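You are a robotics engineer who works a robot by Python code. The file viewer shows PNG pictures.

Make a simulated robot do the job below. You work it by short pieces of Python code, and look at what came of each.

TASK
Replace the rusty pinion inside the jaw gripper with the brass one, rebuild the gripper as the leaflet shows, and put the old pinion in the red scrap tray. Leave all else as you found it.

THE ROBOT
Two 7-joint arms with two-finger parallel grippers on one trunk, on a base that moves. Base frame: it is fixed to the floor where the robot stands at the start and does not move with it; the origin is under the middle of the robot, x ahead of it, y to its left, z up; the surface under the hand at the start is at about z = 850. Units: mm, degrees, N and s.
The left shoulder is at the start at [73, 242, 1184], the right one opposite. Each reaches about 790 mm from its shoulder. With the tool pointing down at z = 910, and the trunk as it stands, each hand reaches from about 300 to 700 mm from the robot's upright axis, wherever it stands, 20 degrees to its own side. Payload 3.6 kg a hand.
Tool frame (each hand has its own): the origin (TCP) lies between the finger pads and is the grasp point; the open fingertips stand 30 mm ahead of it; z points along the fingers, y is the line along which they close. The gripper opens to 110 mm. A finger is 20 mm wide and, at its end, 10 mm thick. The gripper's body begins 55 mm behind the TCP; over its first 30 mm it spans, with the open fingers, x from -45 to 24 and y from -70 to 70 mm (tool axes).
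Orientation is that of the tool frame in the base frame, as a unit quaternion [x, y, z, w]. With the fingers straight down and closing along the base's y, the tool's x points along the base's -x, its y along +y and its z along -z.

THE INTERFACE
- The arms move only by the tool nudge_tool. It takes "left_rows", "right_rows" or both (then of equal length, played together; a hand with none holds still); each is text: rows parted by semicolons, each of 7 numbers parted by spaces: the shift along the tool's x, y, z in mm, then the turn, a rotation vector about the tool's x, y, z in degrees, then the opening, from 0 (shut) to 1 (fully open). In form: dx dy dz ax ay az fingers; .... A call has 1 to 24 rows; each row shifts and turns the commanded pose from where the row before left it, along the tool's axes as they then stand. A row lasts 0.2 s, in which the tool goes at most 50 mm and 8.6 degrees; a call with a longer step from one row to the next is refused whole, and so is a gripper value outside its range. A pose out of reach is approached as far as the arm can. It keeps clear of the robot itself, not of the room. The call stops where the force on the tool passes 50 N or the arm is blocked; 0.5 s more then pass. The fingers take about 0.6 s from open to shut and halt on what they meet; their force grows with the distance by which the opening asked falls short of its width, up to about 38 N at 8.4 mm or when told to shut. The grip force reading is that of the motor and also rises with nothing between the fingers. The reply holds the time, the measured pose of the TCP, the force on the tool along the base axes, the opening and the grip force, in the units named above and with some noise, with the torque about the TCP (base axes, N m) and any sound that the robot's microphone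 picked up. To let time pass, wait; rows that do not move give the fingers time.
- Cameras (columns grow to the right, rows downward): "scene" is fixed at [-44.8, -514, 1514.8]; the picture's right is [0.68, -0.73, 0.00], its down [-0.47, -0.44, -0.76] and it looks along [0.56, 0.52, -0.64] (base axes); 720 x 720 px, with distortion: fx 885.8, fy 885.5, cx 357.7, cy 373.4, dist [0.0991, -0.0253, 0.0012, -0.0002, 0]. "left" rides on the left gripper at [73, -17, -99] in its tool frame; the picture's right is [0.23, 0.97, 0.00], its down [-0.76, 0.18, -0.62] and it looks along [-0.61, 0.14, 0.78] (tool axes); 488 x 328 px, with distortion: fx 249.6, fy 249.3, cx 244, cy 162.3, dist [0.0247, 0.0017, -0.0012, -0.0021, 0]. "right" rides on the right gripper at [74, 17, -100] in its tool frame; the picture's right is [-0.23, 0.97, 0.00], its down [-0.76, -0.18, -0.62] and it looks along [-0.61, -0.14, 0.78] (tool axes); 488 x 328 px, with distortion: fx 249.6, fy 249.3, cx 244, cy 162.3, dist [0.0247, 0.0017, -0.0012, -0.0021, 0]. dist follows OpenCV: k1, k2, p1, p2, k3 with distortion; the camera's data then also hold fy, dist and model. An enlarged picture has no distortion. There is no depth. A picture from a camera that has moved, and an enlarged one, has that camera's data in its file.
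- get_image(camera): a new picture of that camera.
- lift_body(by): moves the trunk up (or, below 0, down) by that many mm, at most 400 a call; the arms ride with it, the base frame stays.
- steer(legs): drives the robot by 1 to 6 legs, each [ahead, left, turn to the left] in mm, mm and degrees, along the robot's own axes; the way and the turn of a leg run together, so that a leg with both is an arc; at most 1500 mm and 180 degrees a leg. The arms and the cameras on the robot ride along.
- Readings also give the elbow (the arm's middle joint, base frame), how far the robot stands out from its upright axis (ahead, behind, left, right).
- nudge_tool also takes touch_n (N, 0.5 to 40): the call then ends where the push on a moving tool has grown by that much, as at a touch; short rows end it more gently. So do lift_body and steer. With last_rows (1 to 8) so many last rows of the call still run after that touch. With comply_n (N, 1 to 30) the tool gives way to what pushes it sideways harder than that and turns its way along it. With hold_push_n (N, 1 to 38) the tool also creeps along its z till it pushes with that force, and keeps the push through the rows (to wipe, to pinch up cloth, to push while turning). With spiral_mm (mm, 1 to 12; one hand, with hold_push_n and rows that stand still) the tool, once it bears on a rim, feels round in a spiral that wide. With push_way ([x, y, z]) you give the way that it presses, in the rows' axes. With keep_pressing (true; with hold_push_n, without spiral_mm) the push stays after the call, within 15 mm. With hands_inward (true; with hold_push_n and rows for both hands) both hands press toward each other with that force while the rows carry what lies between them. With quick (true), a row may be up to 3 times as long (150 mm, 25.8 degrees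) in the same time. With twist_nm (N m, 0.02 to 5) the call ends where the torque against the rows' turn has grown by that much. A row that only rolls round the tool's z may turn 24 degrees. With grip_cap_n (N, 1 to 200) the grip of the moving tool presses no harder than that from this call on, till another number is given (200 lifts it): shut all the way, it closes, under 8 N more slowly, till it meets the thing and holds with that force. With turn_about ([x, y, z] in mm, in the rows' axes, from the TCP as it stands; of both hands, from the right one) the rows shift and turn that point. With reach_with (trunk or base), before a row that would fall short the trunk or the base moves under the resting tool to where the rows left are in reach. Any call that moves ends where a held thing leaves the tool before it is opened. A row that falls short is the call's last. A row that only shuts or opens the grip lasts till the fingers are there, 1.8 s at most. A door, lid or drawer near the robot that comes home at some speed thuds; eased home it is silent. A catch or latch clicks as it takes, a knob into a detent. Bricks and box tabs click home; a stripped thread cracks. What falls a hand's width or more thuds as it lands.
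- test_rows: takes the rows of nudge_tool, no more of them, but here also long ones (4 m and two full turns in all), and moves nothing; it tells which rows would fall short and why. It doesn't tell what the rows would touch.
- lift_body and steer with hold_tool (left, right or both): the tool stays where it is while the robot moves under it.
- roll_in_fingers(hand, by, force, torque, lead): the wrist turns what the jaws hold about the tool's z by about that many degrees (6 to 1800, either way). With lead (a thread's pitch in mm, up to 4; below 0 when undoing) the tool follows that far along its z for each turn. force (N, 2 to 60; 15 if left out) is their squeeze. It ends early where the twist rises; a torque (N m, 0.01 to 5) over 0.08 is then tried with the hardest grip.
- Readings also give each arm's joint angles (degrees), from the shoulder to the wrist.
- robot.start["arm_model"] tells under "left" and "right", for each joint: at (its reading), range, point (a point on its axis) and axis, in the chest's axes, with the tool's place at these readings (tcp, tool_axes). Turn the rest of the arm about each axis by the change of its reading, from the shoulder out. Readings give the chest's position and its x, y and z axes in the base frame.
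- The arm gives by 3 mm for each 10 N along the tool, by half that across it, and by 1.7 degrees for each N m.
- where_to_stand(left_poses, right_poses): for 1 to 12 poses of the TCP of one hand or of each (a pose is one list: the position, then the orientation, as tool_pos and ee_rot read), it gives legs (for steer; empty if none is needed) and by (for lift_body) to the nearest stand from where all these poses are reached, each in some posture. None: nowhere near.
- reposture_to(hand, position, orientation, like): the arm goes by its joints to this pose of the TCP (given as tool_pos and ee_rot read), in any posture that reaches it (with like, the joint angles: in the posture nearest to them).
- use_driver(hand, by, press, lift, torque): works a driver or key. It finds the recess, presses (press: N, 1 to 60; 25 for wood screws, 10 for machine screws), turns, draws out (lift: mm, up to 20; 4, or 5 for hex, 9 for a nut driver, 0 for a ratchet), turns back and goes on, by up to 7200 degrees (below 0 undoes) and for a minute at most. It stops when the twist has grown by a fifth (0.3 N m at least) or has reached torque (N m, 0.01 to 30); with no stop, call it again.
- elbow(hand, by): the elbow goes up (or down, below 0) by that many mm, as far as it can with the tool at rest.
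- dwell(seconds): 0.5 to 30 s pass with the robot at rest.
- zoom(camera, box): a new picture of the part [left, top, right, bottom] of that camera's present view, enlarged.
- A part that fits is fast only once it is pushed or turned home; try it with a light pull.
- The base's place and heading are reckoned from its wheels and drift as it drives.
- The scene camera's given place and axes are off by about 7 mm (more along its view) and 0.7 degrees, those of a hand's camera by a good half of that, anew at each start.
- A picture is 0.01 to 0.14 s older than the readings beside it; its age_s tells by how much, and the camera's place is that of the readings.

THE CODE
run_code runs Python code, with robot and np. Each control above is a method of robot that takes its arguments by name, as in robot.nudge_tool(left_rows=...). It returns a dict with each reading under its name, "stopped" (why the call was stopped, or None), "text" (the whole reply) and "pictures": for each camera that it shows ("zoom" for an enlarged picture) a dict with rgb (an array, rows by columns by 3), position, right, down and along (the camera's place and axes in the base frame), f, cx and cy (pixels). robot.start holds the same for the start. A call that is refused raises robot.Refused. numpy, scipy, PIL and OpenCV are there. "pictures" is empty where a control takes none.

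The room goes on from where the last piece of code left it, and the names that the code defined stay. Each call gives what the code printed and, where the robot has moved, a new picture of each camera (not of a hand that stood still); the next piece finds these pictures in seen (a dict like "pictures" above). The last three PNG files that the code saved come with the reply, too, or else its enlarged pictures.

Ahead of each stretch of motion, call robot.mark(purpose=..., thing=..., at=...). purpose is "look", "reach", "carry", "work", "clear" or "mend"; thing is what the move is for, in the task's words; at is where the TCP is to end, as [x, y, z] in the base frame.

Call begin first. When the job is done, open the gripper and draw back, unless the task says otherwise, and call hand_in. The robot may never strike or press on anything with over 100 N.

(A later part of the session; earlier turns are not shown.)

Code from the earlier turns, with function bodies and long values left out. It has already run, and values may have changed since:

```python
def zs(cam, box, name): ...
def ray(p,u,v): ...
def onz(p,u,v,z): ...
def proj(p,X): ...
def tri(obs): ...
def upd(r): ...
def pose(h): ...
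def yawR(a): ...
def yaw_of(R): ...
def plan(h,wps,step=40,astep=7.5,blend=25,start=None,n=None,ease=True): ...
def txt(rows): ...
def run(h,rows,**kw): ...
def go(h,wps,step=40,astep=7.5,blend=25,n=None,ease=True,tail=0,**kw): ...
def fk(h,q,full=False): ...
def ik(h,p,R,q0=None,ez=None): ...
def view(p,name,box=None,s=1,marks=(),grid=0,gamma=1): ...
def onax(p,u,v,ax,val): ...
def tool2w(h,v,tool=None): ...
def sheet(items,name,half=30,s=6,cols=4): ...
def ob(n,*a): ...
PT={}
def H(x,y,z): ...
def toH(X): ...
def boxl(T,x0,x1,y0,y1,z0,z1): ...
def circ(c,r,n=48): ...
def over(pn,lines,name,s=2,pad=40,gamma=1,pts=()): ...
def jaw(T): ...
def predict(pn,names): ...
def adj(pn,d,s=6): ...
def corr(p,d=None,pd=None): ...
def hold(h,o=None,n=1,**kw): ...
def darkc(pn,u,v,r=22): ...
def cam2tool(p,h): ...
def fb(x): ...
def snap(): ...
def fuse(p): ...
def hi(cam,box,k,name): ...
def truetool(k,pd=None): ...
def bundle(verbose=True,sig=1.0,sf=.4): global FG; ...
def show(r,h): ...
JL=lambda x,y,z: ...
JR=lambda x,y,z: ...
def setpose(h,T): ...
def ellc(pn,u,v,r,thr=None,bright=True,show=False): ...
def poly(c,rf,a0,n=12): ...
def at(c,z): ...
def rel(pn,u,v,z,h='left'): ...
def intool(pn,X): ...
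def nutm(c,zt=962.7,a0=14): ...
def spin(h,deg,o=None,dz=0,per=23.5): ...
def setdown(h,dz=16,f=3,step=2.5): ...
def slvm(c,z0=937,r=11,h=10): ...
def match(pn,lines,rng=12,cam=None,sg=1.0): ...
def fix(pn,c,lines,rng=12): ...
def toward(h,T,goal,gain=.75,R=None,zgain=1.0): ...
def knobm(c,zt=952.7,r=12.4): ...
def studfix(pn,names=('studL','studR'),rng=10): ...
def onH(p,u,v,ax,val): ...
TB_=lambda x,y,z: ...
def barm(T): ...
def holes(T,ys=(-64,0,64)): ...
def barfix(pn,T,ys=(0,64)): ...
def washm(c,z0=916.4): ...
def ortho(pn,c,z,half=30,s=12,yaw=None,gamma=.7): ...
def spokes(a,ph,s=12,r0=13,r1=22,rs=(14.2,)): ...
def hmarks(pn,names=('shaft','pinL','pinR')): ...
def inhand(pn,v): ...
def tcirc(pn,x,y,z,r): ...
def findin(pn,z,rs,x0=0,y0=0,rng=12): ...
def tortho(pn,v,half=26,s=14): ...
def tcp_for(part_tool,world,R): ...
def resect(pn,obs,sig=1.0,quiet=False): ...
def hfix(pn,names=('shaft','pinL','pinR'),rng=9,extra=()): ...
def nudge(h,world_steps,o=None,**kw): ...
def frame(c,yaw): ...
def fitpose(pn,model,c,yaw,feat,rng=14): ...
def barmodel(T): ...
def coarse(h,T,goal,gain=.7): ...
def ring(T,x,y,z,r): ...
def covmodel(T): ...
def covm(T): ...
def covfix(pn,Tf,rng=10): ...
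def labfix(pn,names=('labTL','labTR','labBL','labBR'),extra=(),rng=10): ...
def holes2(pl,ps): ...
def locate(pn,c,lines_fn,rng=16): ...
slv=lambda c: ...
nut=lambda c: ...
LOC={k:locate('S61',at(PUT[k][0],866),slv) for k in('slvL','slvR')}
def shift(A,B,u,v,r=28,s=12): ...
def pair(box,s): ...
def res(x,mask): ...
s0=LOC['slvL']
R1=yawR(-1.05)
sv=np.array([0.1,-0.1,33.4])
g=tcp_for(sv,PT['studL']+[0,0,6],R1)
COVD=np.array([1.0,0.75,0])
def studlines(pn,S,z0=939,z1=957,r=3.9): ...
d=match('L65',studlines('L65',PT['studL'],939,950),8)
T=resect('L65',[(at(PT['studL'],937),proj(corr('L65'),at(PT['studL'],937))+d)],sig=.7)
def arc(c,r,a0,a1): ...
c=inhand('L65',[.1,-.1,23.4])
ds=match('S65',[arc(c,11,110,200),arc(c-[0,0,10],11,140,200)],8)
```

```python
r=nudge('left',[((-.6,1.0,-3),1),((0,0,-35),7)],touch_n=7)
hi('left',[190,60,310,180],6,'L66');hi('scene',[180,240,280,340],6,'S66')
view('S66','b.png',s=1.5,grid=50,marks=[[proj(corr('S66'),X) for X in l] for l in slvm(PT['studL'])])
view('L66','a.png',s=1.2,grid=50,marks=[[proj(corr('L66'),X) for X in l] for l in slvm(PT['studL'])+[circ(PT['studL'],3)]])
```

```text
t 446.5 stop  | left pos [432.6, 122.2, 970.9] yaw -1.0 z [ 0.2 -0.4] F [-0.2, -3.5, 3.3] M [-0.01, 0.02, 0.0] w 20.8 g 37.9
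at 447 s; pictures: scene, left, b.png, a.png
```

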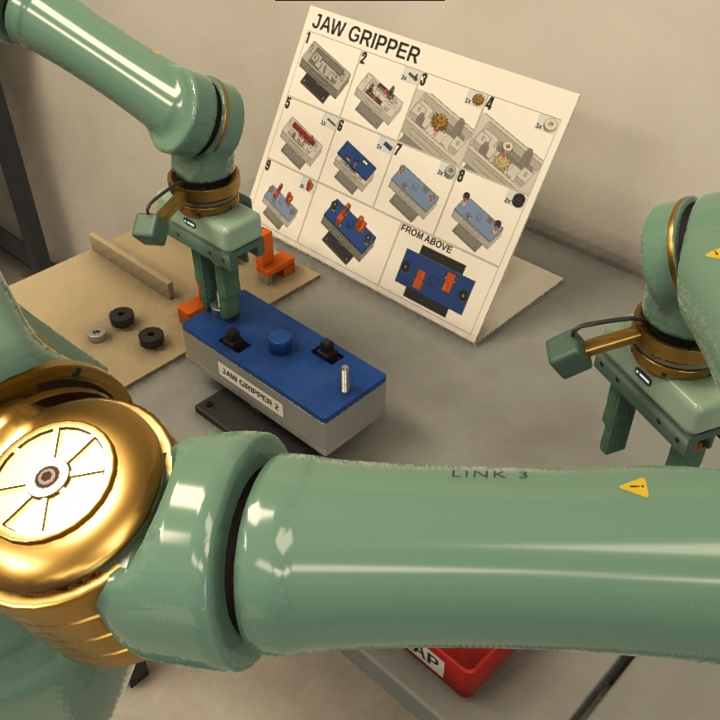

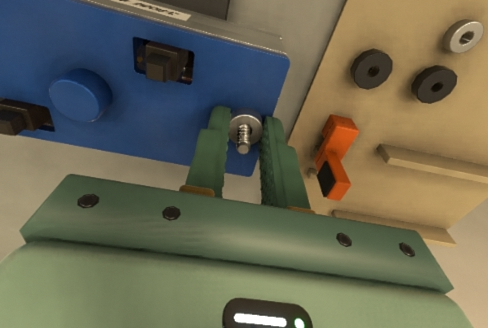

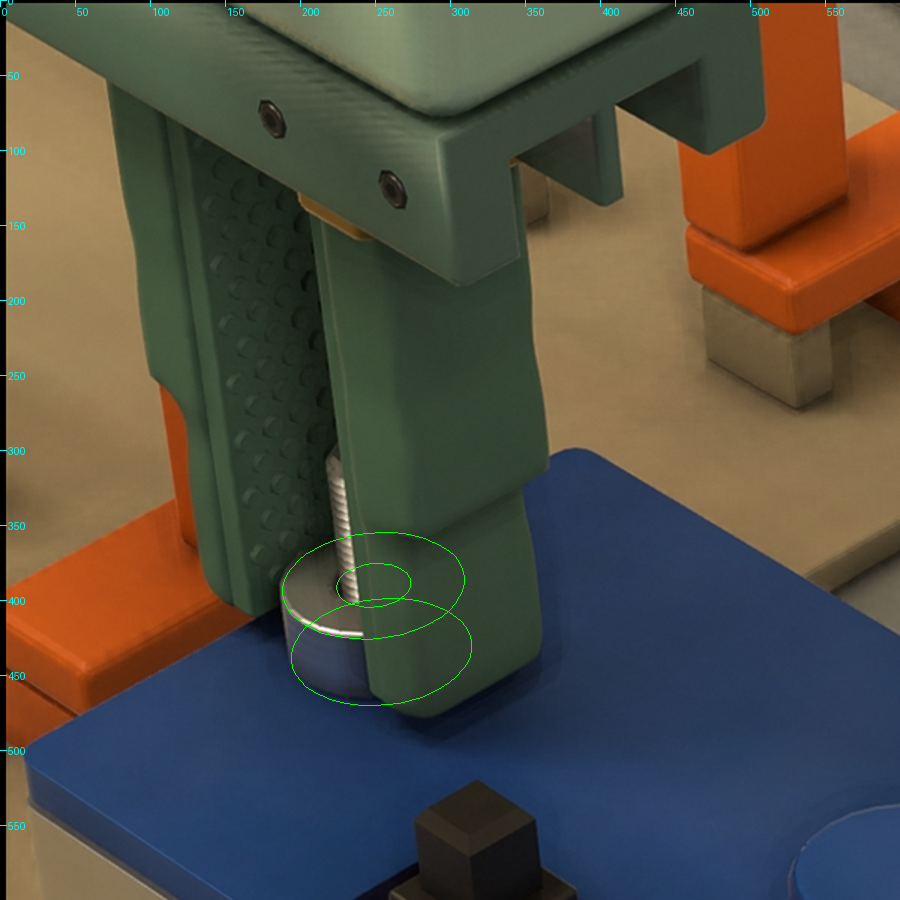

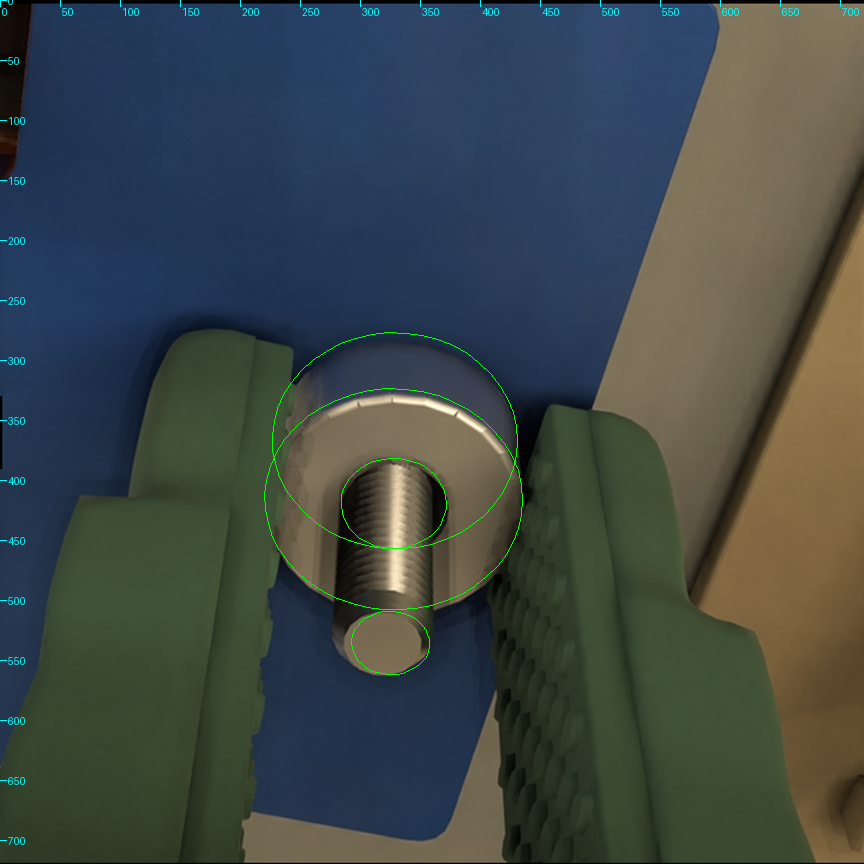

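```python
robot.mark(purpose='clear',thing='steel sleeve',at=[432.6,121.1,1008])
T=resect('L66',[('studL',proj(corr('L66'),PT['studL'])+match('L66',[circ(PT['studL'],3)],8))],sig=.5)
setpose('left',T)
r=run('left',plan('left',[(at(PT['studL'],970.0),R1,30)],n=1)+[[0]*6+[34/110]])
s1=LOC['slvR']
robot.mark(purpose='reach',thing='steel sleeve',at=[float(x) for x in at(s1,889)])
go('left',[(at(PT['studL'],1016),R1,34),(at(s1,1000)+[12,-20,0],R1,None),(at(s1,905),R1,None)],blend=40,tail=1) if False else None
# straight up off the stud first, then over to the sleeve
go('left',[(at(PT['studL'],1004),R1,34),(at(PT['studL'],1022)+[-8,15,0],R1,None),(at(s1,975)+[6,-14,0],R1,None),(at(s1,905),R1,None)],blend=30,tail=1)
hi('left',[100,70,320,200],5,'L67');hi('scene',[180,240,280,340],6,'S67')
view('S67','b.png',s=1.2,grid=50,marks=[[proj(corr('S67'),X) for X in l] for l in slvm(PT['studL'])])
T=fix('L67',s1,slv(s1),rng=22)
over('L67',slv(s1)+nut(LOC['nutR'])+nut(LOC['nutL']),'a.png',s=1.5)
```

```text
resect [0.56, -0.04, 0.0, 0.0, 0.03, 0.0] res [ 0.1 -0. ] tool [432.6 122.  970.9] yaw -1.07
t 447.2 stop  | left pos [432.2, 122.9, 967.3] yaw -1.0 z [ 0.2 -0.4] F [-0.7, -0.3, -0.6] M [0.0, 0.04, 0.01] w 33.7 g 0.0
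t 449.5 stop  | left pos [366.8, 279.1, 906.7] yaw -1.0 z [-0.6  0.2] F [-0.3, 0.4, 0.4] M [-0.02, 0.01, -0.01] w 33.7 g 0.1
shift [-2.5  6.8]
resect [0.27, -0.71, -0.12, 0.05, 0.02, 0.0] res [ 0.  -0.1] tool [366.  279.  905.7] yaw -1.01
at 449 s; pictures: scene, left, b.png, a.png
```

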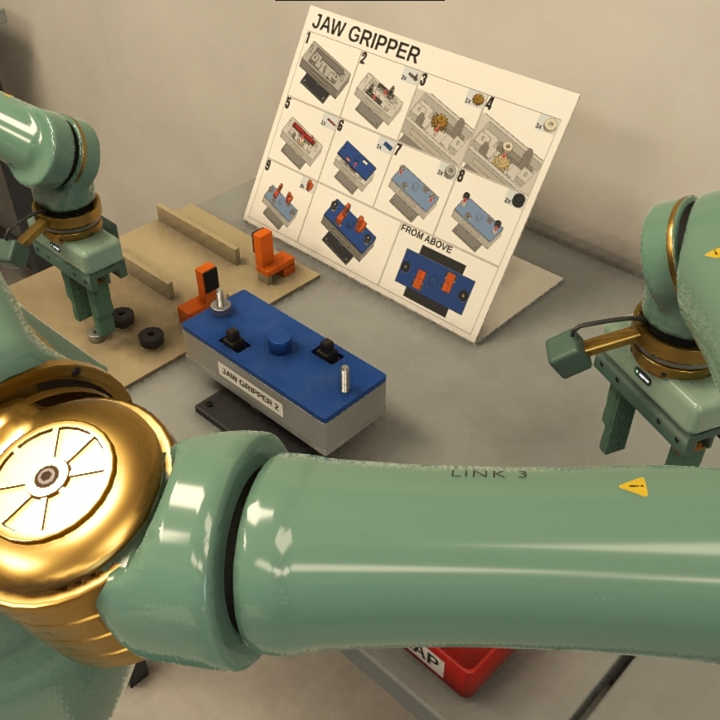

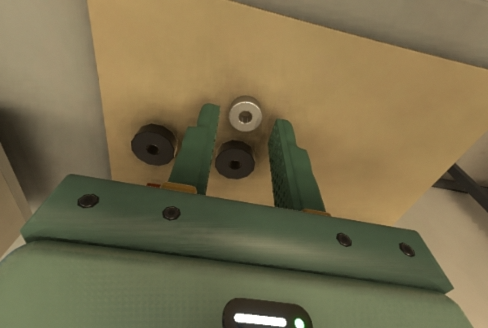

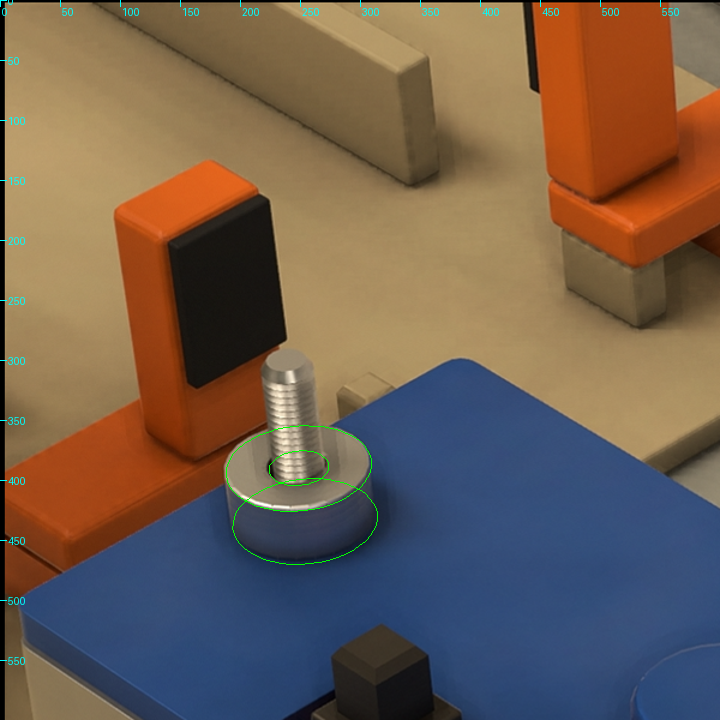

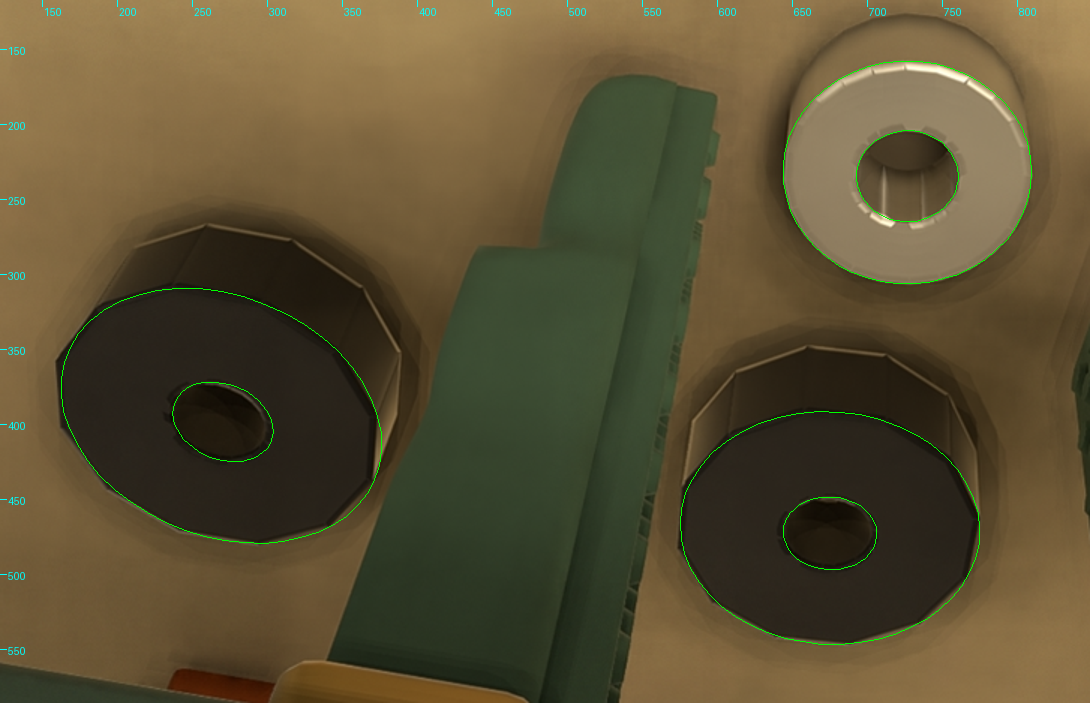

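```python
coarse('left',T,s1)
run('left',plan('left',[(at(s1,889),R1,None)],n=3)+[[0]*6+[25/110]]+[[0]*6+[0]]*2)
hi('left',[100,70,320,200],5,'L68')
T=resect('L68',[(LOC['nutL'],proj(corr('L68'),LOC['nutL'])+match('L68',nut(LOC['nutL']),14))],sig=.7)
zt=T[0][2]-866
print('in hand',findin('L68',zt,[11,4.5]))
over('L68',slv(s1)+nut(LOC['nutR'])+nut(LOC['nutL']),'a.png',s=1.5)
```

```text
t 451.1 stop  | left pos [366.3, 279.2, 890.8] yaw -1.1 z [-0.  -0.2] F [-1.4, -0.8, 0.8] M [0.0, -0.02, -0.01] w 21.1 g 37.7
resect [-0.0, -0.36, 0.0, 0.03, -0.0, 0.01] res [-0.  -0.1] tool [365.8 279.3 890.1] yaw -1.10
in hand [ 0.6 -0.  24.1]
at 451 s; pictures: scene, left, a.png
```

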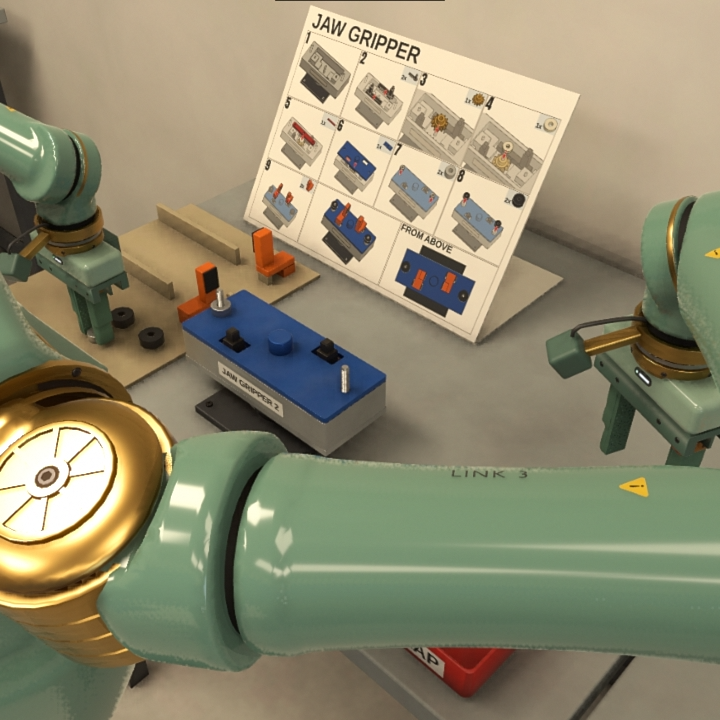

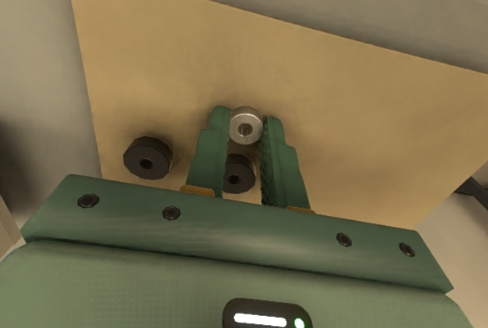

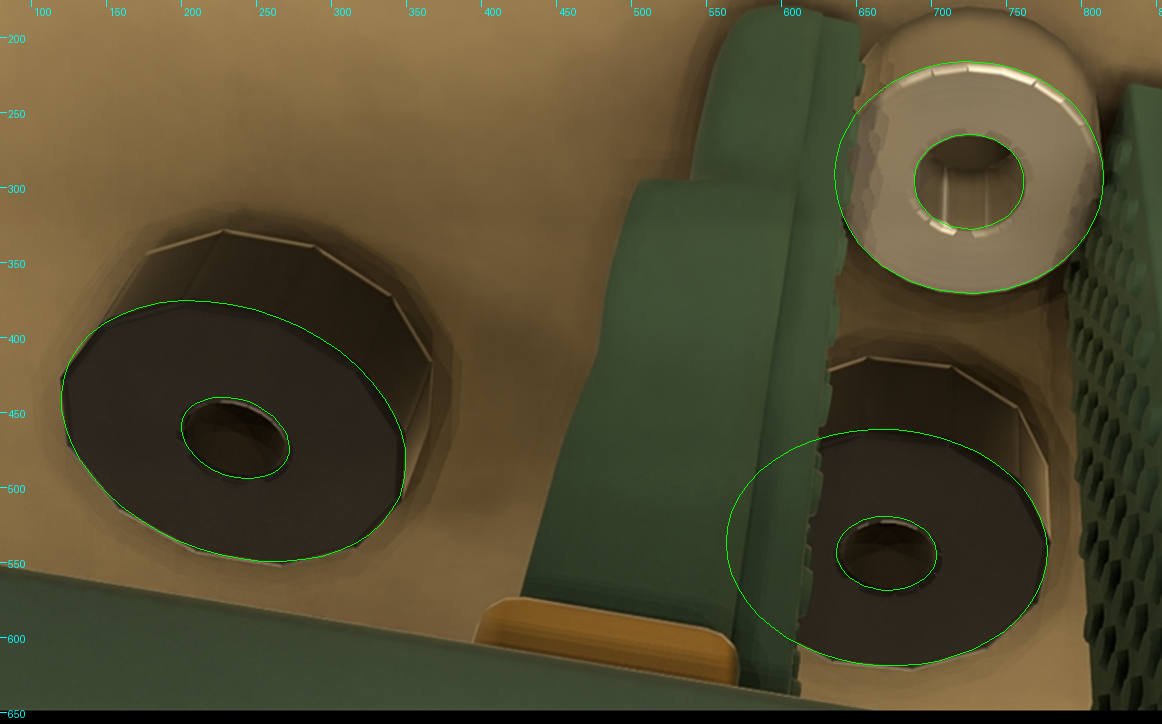

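```python
sv=np.array([0.6,0,34.1])
g=tcp_for(sv,PT['studR']+[0,0,6],R1)
robot.mark(purpose='carry',thing='steel sleeve',at=[float(x) for x in tcp_for(sv,at(PT['studR'],937),R1)])
setpose('left',T)
go('left',[(at(s1,1020)+[4,-22,0],R1,None),(at(g,1022),R1,None),(g,R1,None)],blend=70,tail=1)
hi('left',[190,20,440,180],5,'L69');hi('scene',[290,320,400,420],6,'S69')
S=PT['studR']
d=match('L69',studlines('L69',S,939,950),16);print(d,truetool('L69')[0])
T=resect('L69',[(at(S,937),proj(corr('L69'),at(S,937))+d),('knob',proj(corr('L69'),PT['knob'])+match('L69',[circ(PT['knob'],12.9)],16))],sig=1)
c=inhand('L69',sv-[0,0,10]);ds=match('S69',[arc(c,11,110,200),arc(c-[0,0,10],11,140,200)],8);print(c,ds)
print('sleeve bottom',inhand('L69',sv),'stud',S)
over('L69',studlines('L69',S,939,950)+[tcirc('L69',sv[0],sv[1],sv[2]-10,11),circ(PT['knob'],12.9)],'a.png',s=1.6,pad=20)
over('S69',[arc(c,11,110,200),arc(c-[0,0,10],11,140,200)]+studlines('S69',S),'b.png',s=3,pad=40)
```

```text
t 454.5 stop  | left pos [428.6, -67.8, 1005.0] yaw -1.0 z [ 0.2 -0. ] F [-0.9, -0.2, 0.1] M [0.0, 0.01, 0.02] w 21.1 g 37.8
[2. 4.] [ 428.6  -68.1 1005.4]
resect [-0.2, -0.06, -0.93, 0.02, 0.0, 0.07] res [-1.1 -1.7  0.9  1.7] tool [ 428.   -68.4 1006. ] yaw -1.09
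[427.4 -68.4 981.9] [1.5 2.5]
sleeve bottom [427.4 -68.4 971.9] stud [429.2 -66.7 967.2]
at 454 s; pictures: scene, left, a.png, b.png
```

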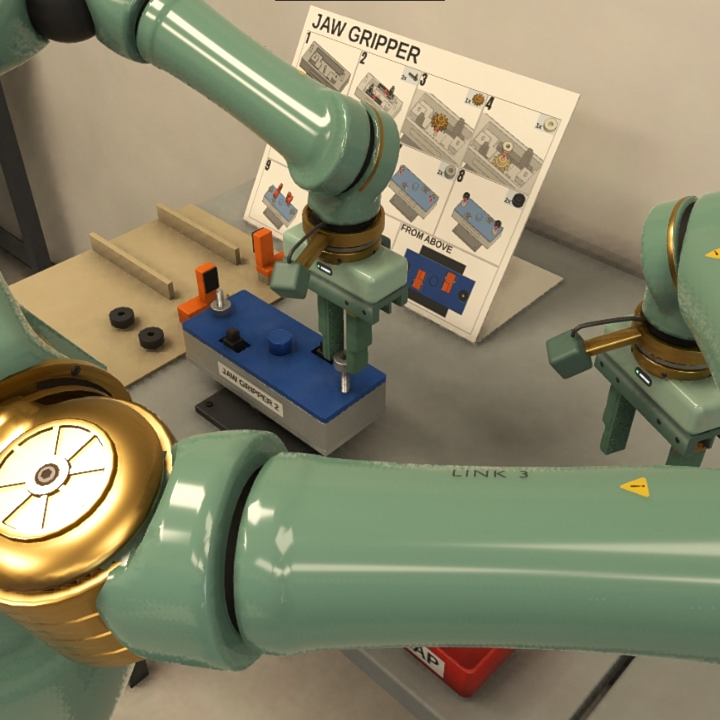

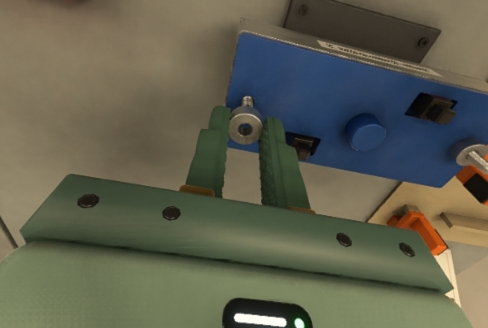

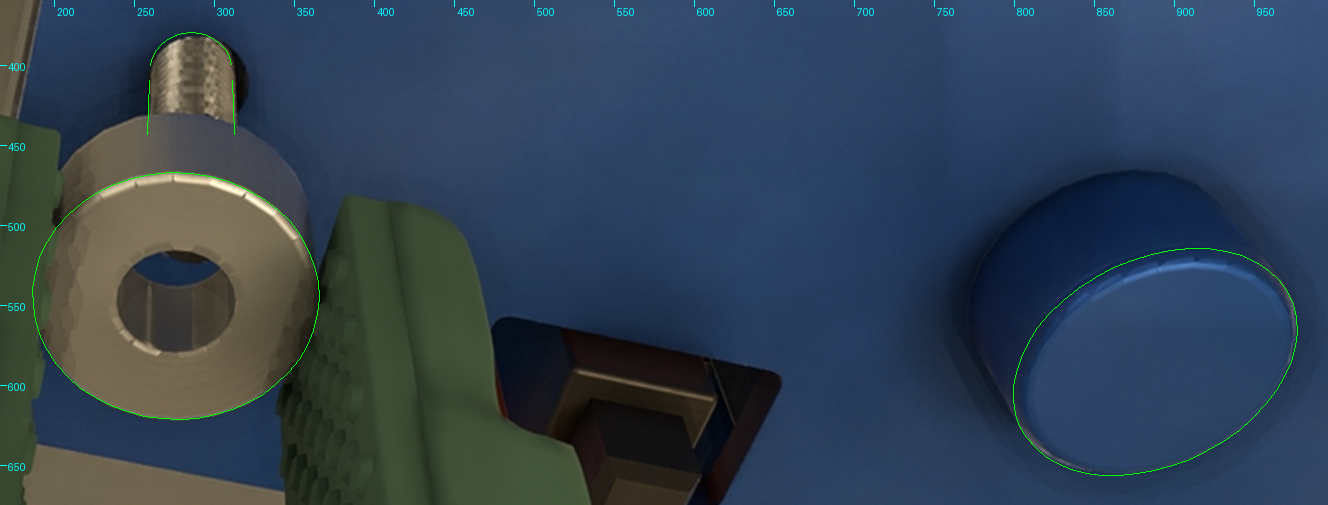

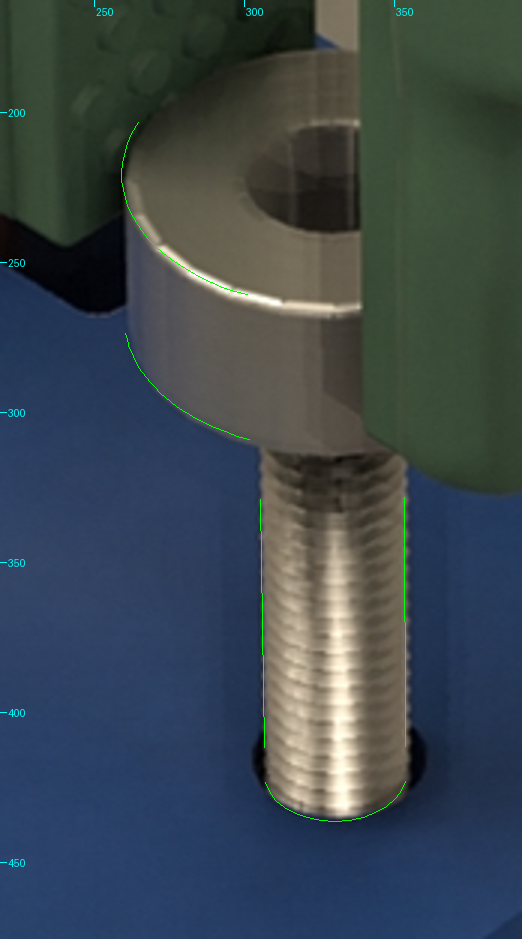

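```python
r=nudge('left',[((1.4,1.4,-2),1),((0,0,0),1)])
def chk(ln,sn,S,sv,r=11,h=10,zs=(939,948),z0=937):
    hi('left',[200,70,290,160],6,ln);u,v=proj(robot.get_image(camera='scene')['pictures']['scene'],S);hi('scene',[int(u)-45,int(v)-50,int(u)+45,int(v)+40],6,sn)
    d=match(ln,studlines(ln,S,*zs),12)
    T=resect(ln,[(at(S,937),proj(corr(ln),at(S,937))+d)],sig=.7)
    c=inhand(ln,sv-[0,0,h]);L=[arc(c,r,110,215),arc(c-[0,0,h],r,140,215)];ds=match(sn,L,8);print('scene shift',ds)
    print('part bottom',inhand(ln,sv),'stud',S,'need',S-inhand(ln,sv))
    over(ln,studlines(ln,S,*zs)+[tcirc(ln,sv[0],sv[1],sv[2]-h,r)],'a.png',s=2.5,pad=20)
    over(sn,L+studlines(sn,S),'b.png',s=2.5,pad=40)
    return T
T=chk('L70','S70',S,sv)
```

```text
t 454.9 stop  | left pos [429.9, -67.5, 1003.5] yaw -1.0 z [ 0.2 -0. ] F [0.4, -0.5, -0.1] M [0.0, 0.01, 0.01] w 21.1 g 38.7
resect [0.38, -0.02, -0.0, 0.0, 0.03, 0.01] res [ 0.1 -0. ] tool [ 429.3  -66.4 1003.6] yaw -1.04
scene shift [ 0.5 -2. ]
part bottom [428.8 -66.3 969.5] stud [429.2 -66.7 967.2] need [ 0.5 -0.4 -2.3]
at 455 s; pictures: scene, a.png, b.png
```

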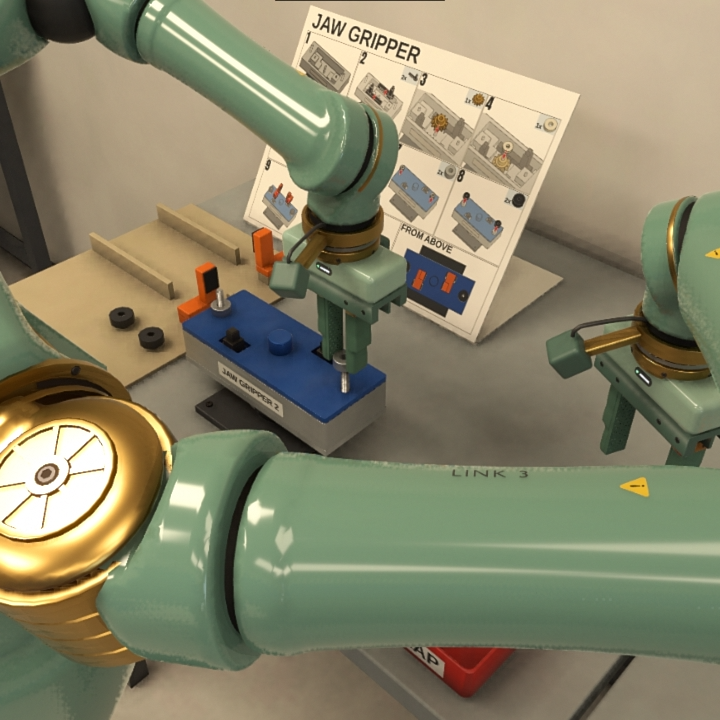

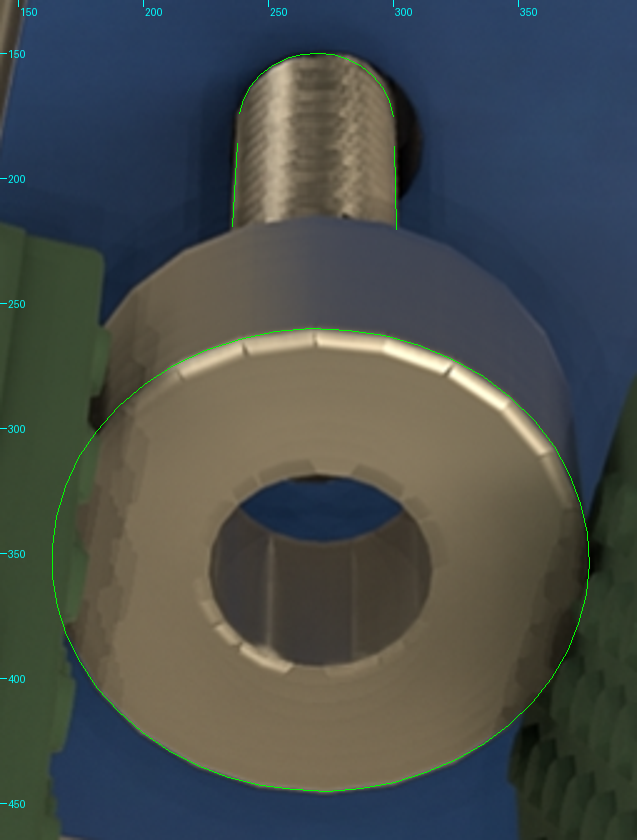

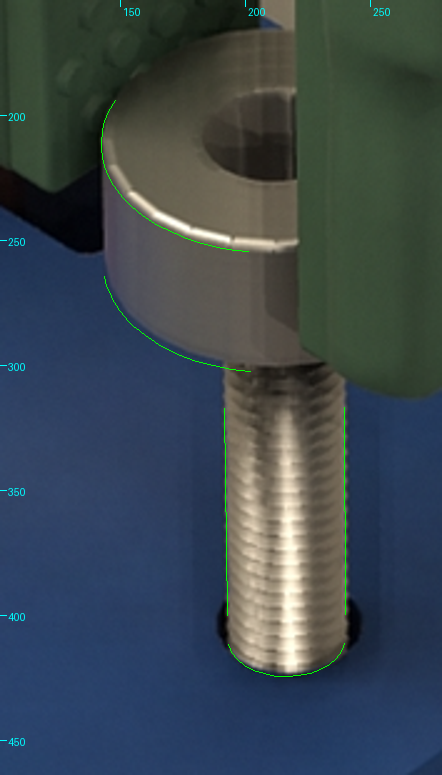

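```python
r=nudge('left',[((.2,-.3,-3),1),((0,-.2,-30),6)],touch_n=7)
hi('scene',[290,320,400,420],6,'S71');hi('left',[190,60,310,180],6,'L71')
T=resect('L71',[('studR',proj(corr('L71'),S)+match('L71',[circ(S,3)],10))],sig=.5)
view('S71','b.png',s=1.5,grid=50,marks=[[proj(corr('S71'),X) for X in l] for l in slvm(S)])
```

```text
t 456.7 stop  | left pos [430.5, -65.9, 970.1] yaw -1.0 z [ 0.2 -0. ] F [-0.8, -0.5, 0.7] M [-0.02, 0.0, 0.04] w 21.1 g 38.3
resect [0.14, 0.18, 0.01, -0.01, 0.01, 0.0] res [0. 0.] tool [430.6 -66.  970.8] yaw -1.00
at 457 s; pictures: scene, left, b.png
```

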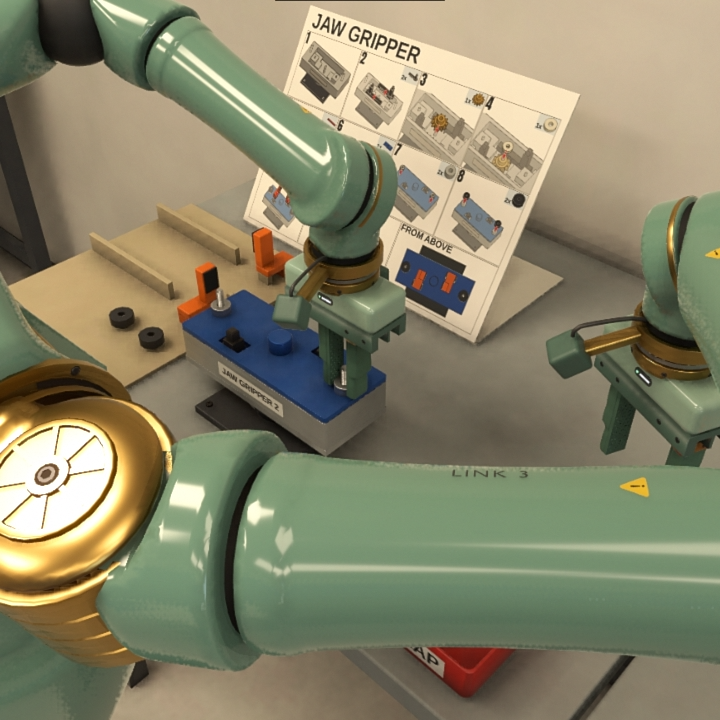

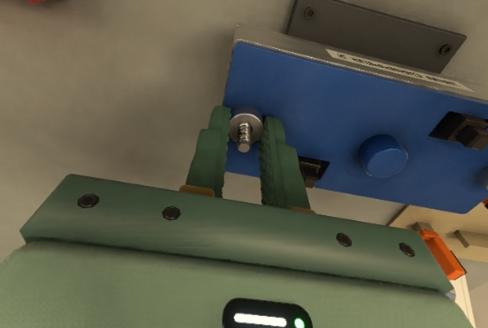

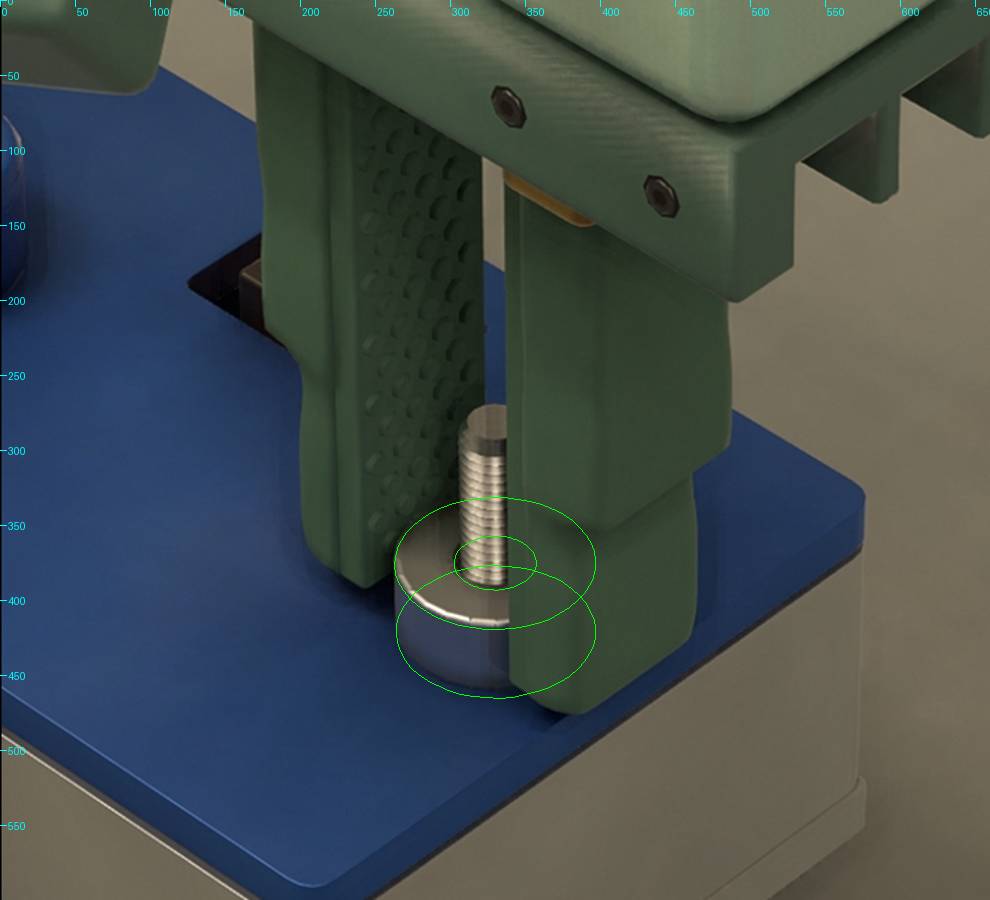

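```python
robot.mark(purpose='clear',thing='steel sleeve',at=[429.2,-66.7,1008])
setpose('left',T)
r=run('left',[[0,0,-.5,0,0,0,30/110],[0,0,-1.5,0,0,0,36/110]])
n0=LOC['nutL'];print(n0)
robot.mark(purpose='reach',thing='thumb nut',at=[float(x) for x in at(n0,891)])
go('left',[(at(S,1004),R1,38),(at(S,1024)+[-3,18,0],R1,40),(np.array([405,160,1020]),R1,42),(at(n0,985),R1,None),(at(n0,911),R1,None)],blend=30,tail=1)
hi('left',[180,70,360,200],5,'L72');hi('scene',[200,270,400,430],6,'S72')
view('S72','b.png',s=1.2,grid=50,marks=[[proj(corr('S72'),X) for X in l] for l in slvm(PT['studL'])+slvm(PT['studR'])])
T=fix('L72',n0,nut(n0),rng=22)
over('L72',nut(LOC['nutR'])+nut(LOC['nutL']),'a.png',s=1.5)
```

```text
t 457.6 stop  | left pos [430.5, -67.9, 974.1] yaw -1.0 z [0. 0.] F [0.8, 0.7, -0.3] M [0.03, -0.01, -0.01] w 35.7 g 0.1
[401.  221.2 871.7]
t 460.4 stop  | left pos [400.4, 223.1, 912.2] yaw -1.0 z [0.  0.8] F [0.3, -0.5, 0.0] M [0.0, 0.02, 0.01] w 41.7 g 0.0
shift [-1.5  4.5]
resect [0.16, -0.47, -0.08, 0.03, 0.01, 0.0] res [ 0.  -0.1] tool [400.5 223.  911.7] yaw -1.07
at 460 s; pictures: scene, left, b.png, a.png
```

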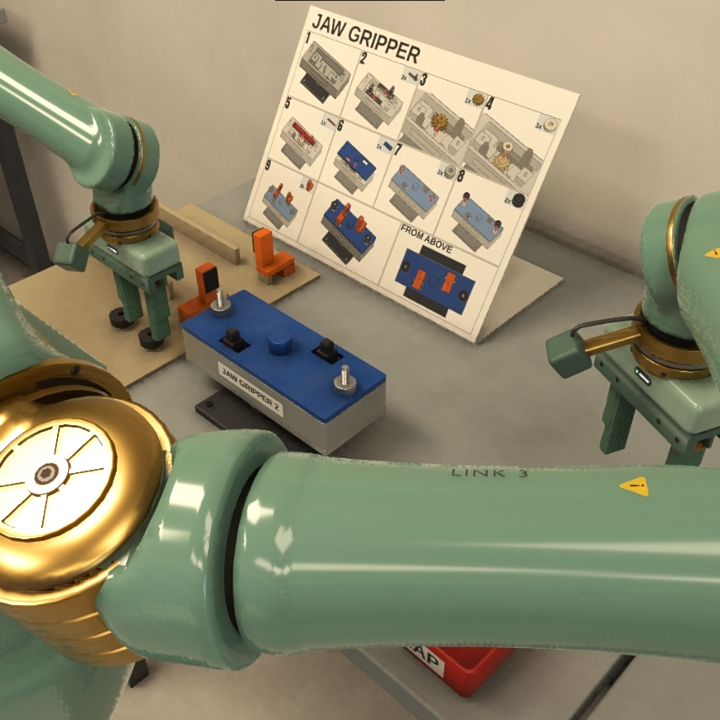

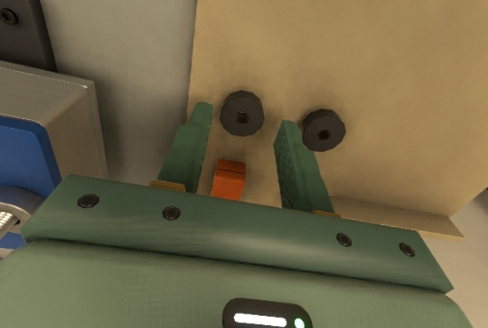

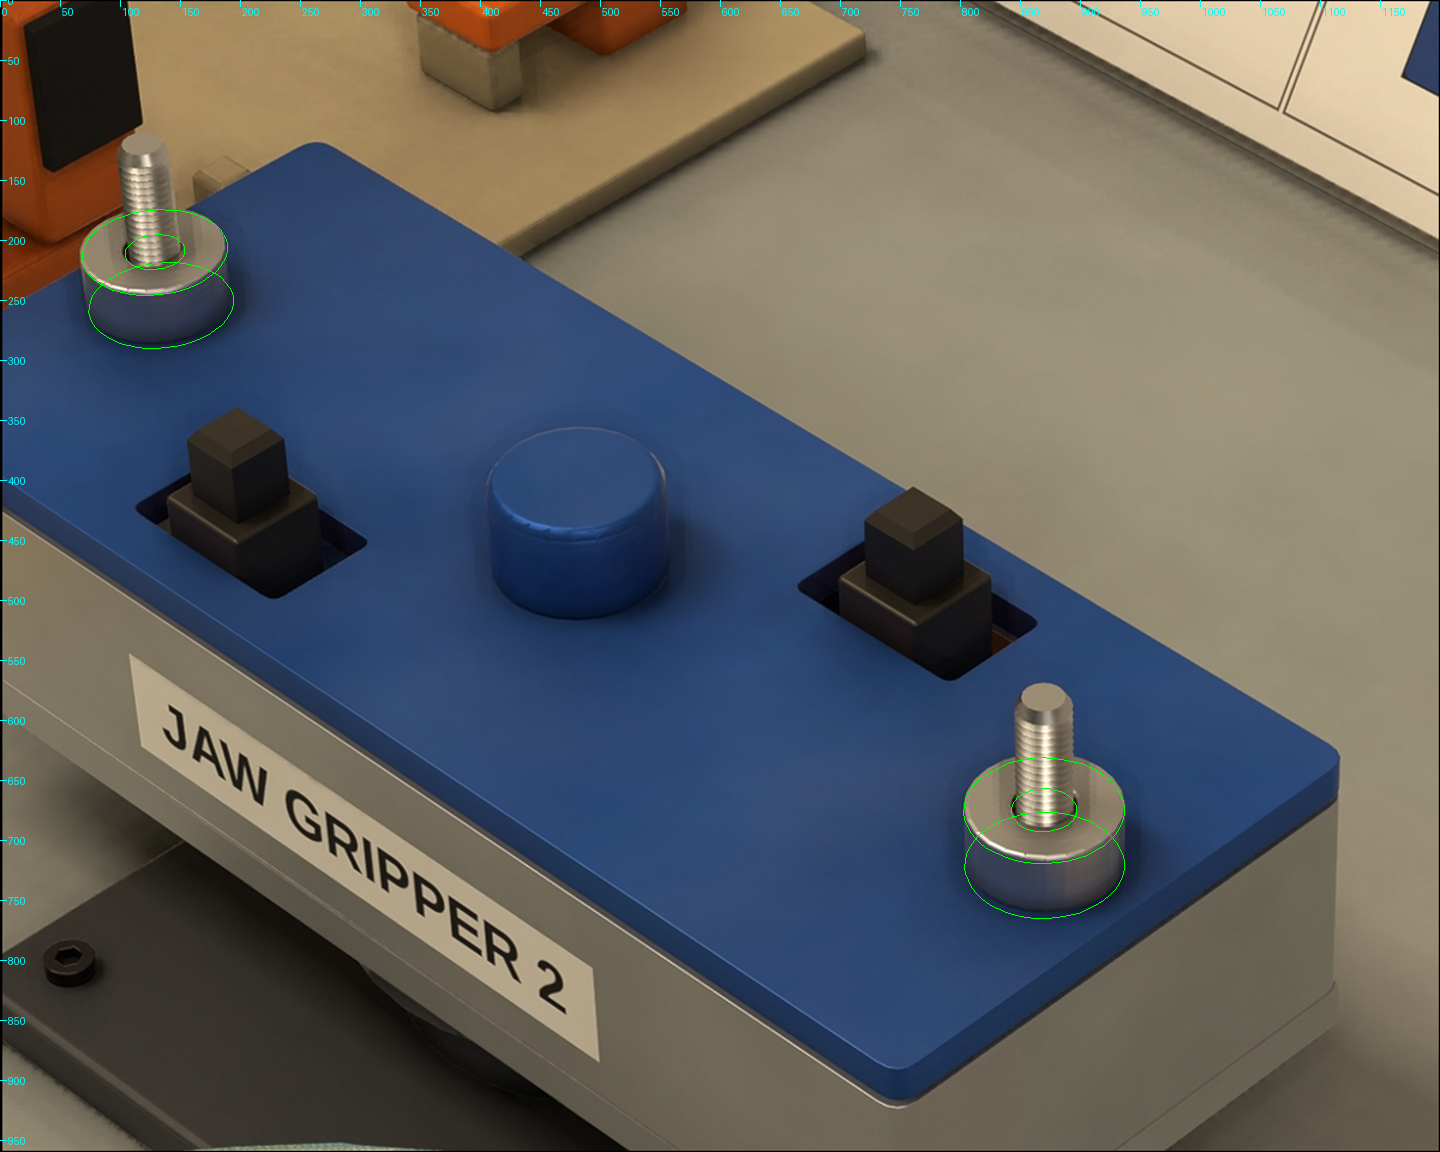

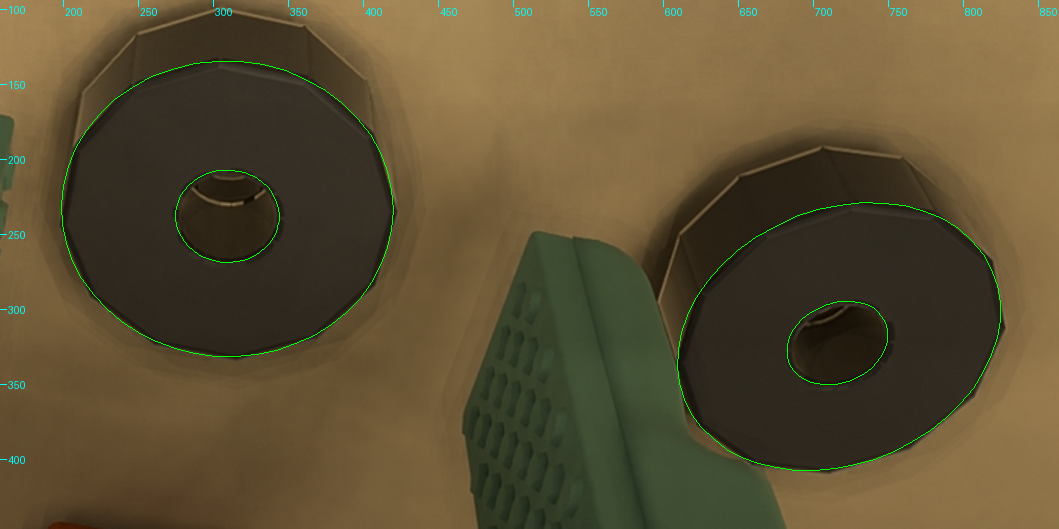

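```python
coarse('left',T,n0)
run('left',plan('left',[(at(n0,890.5),R1,None)],n=3)+[[0]*6+[33/110]]+[[0]*6+[0]]*2)
hi('left',[180,70,380,200],5,'L73')
T=resect('L73',[(LOC['nutR'],proj(corr('L73'),LOC['nutR'])+match('L73',nut(LOC['nutR']),14))],sig=.7)
zt=T[0][2]-871.7
nv=findin('L73',zt,[14.7,4.6]);print('in hand',nv)
over('L73',nut(LOC['nutR'])+nut(inhand('L73',nv)),'a.png',s=1.5)
```

```text
t 462.4 stop  | left pos [401.6, 221.5, 890.2] yaw -1.3 z [ 0.8 -0.2] F [-0.3, 0.4, 0.1] M [0.03, 0.03, 0.0] w 27.4 g 37.2
resect [0.24, -0.33, -0.1, 0.02, 0.02, -0.01] res [ 0.1 -0.1] tool [401.5 221.1 889.7] yaw -1.17
in hand [ 0.6 -0.1 18. ]
at 462 s; pictures: scene, left, a.png
```

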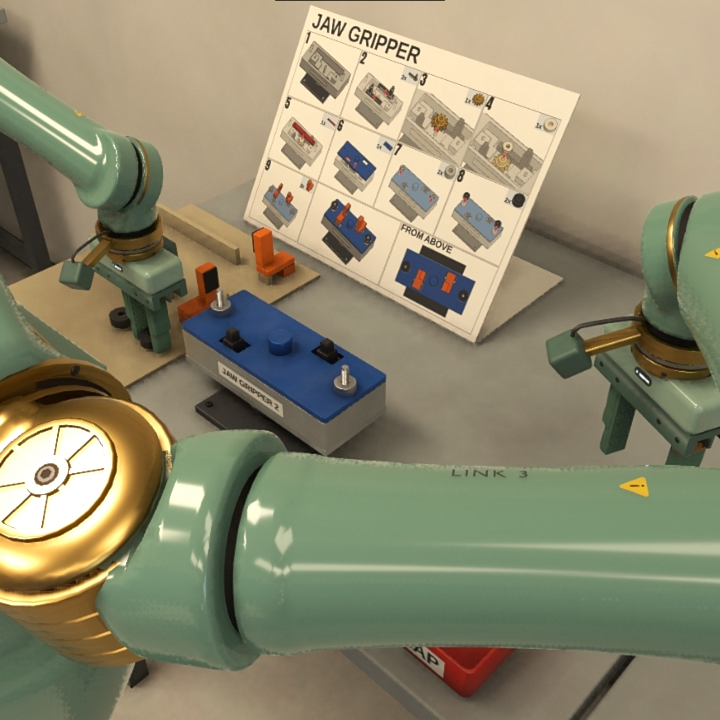

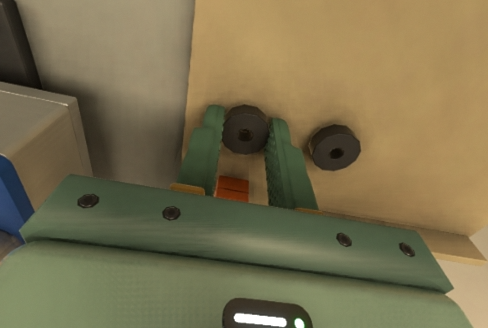

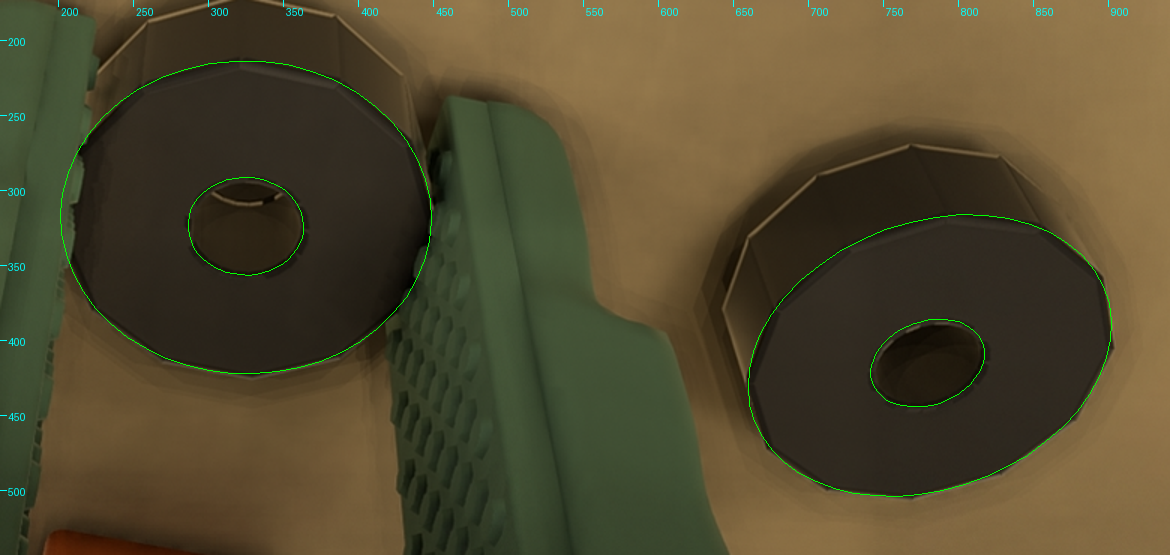

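```python
SLV={}
for n in('studL','studR'):
    SLV[n]=locate('S72',at(PT[n],947),lambda c:[circ(c,10.9)],8);print(n,SLV[n],PT[n])
S=PT['studL'];sv=np.array([0.5,-0.1,33.7]);R30=yawR(29)
g=tcp_for(sv,S+[0,0,6],R30)
robot.mark(purpose='carry',thing='thumb nut',at=[float(x) for x in tcp_for(sv,at(S,953),R30)])
setpose('left',T)
go('left',[(at(n0,1017)+[3,-8,0],yawR(10),None),(at(g,1017),R30,None),(g,R30,None)],blend=45,tail=1)
hi('left',[190,40,310,170],6,'L74');hi('scene',[175,240,275,340],6,'S74')
c=inhand('L74',sv-[0,0,15.7]);print(c)
view('L74','a.png',s=1.3,grid=50,marks=[[proj(corr('L74'),X) for X in l] for l in slvm(SLV['studL'])+nut(c)])
view('S74','b.png',s=1.5,grid=50,marks=[[proj(corr('S74'),X) for X in l] for l in [poly(c,14.5,14+30),poly(c-[0,0,11.7],14.5,14+30),circ(c,4.6)]])
```

```text
studL [432.7 122.  947. ] [432.6 121.1 967.1]
studR [430. -66. 947.] [429.2 -66.7 967.2]
t 464.2 stop  | left pos [431.8, 122.4, 1007.8] yaw 28.9 z [-0.   0.2] F [0.0, -0.5, 0.2] M [-0.01, 0.0, -0.02] w 27.7 g 37.5
[431.1 122.  989.7]
at 464 s; pictures: scene, left, a.png, b.png
```

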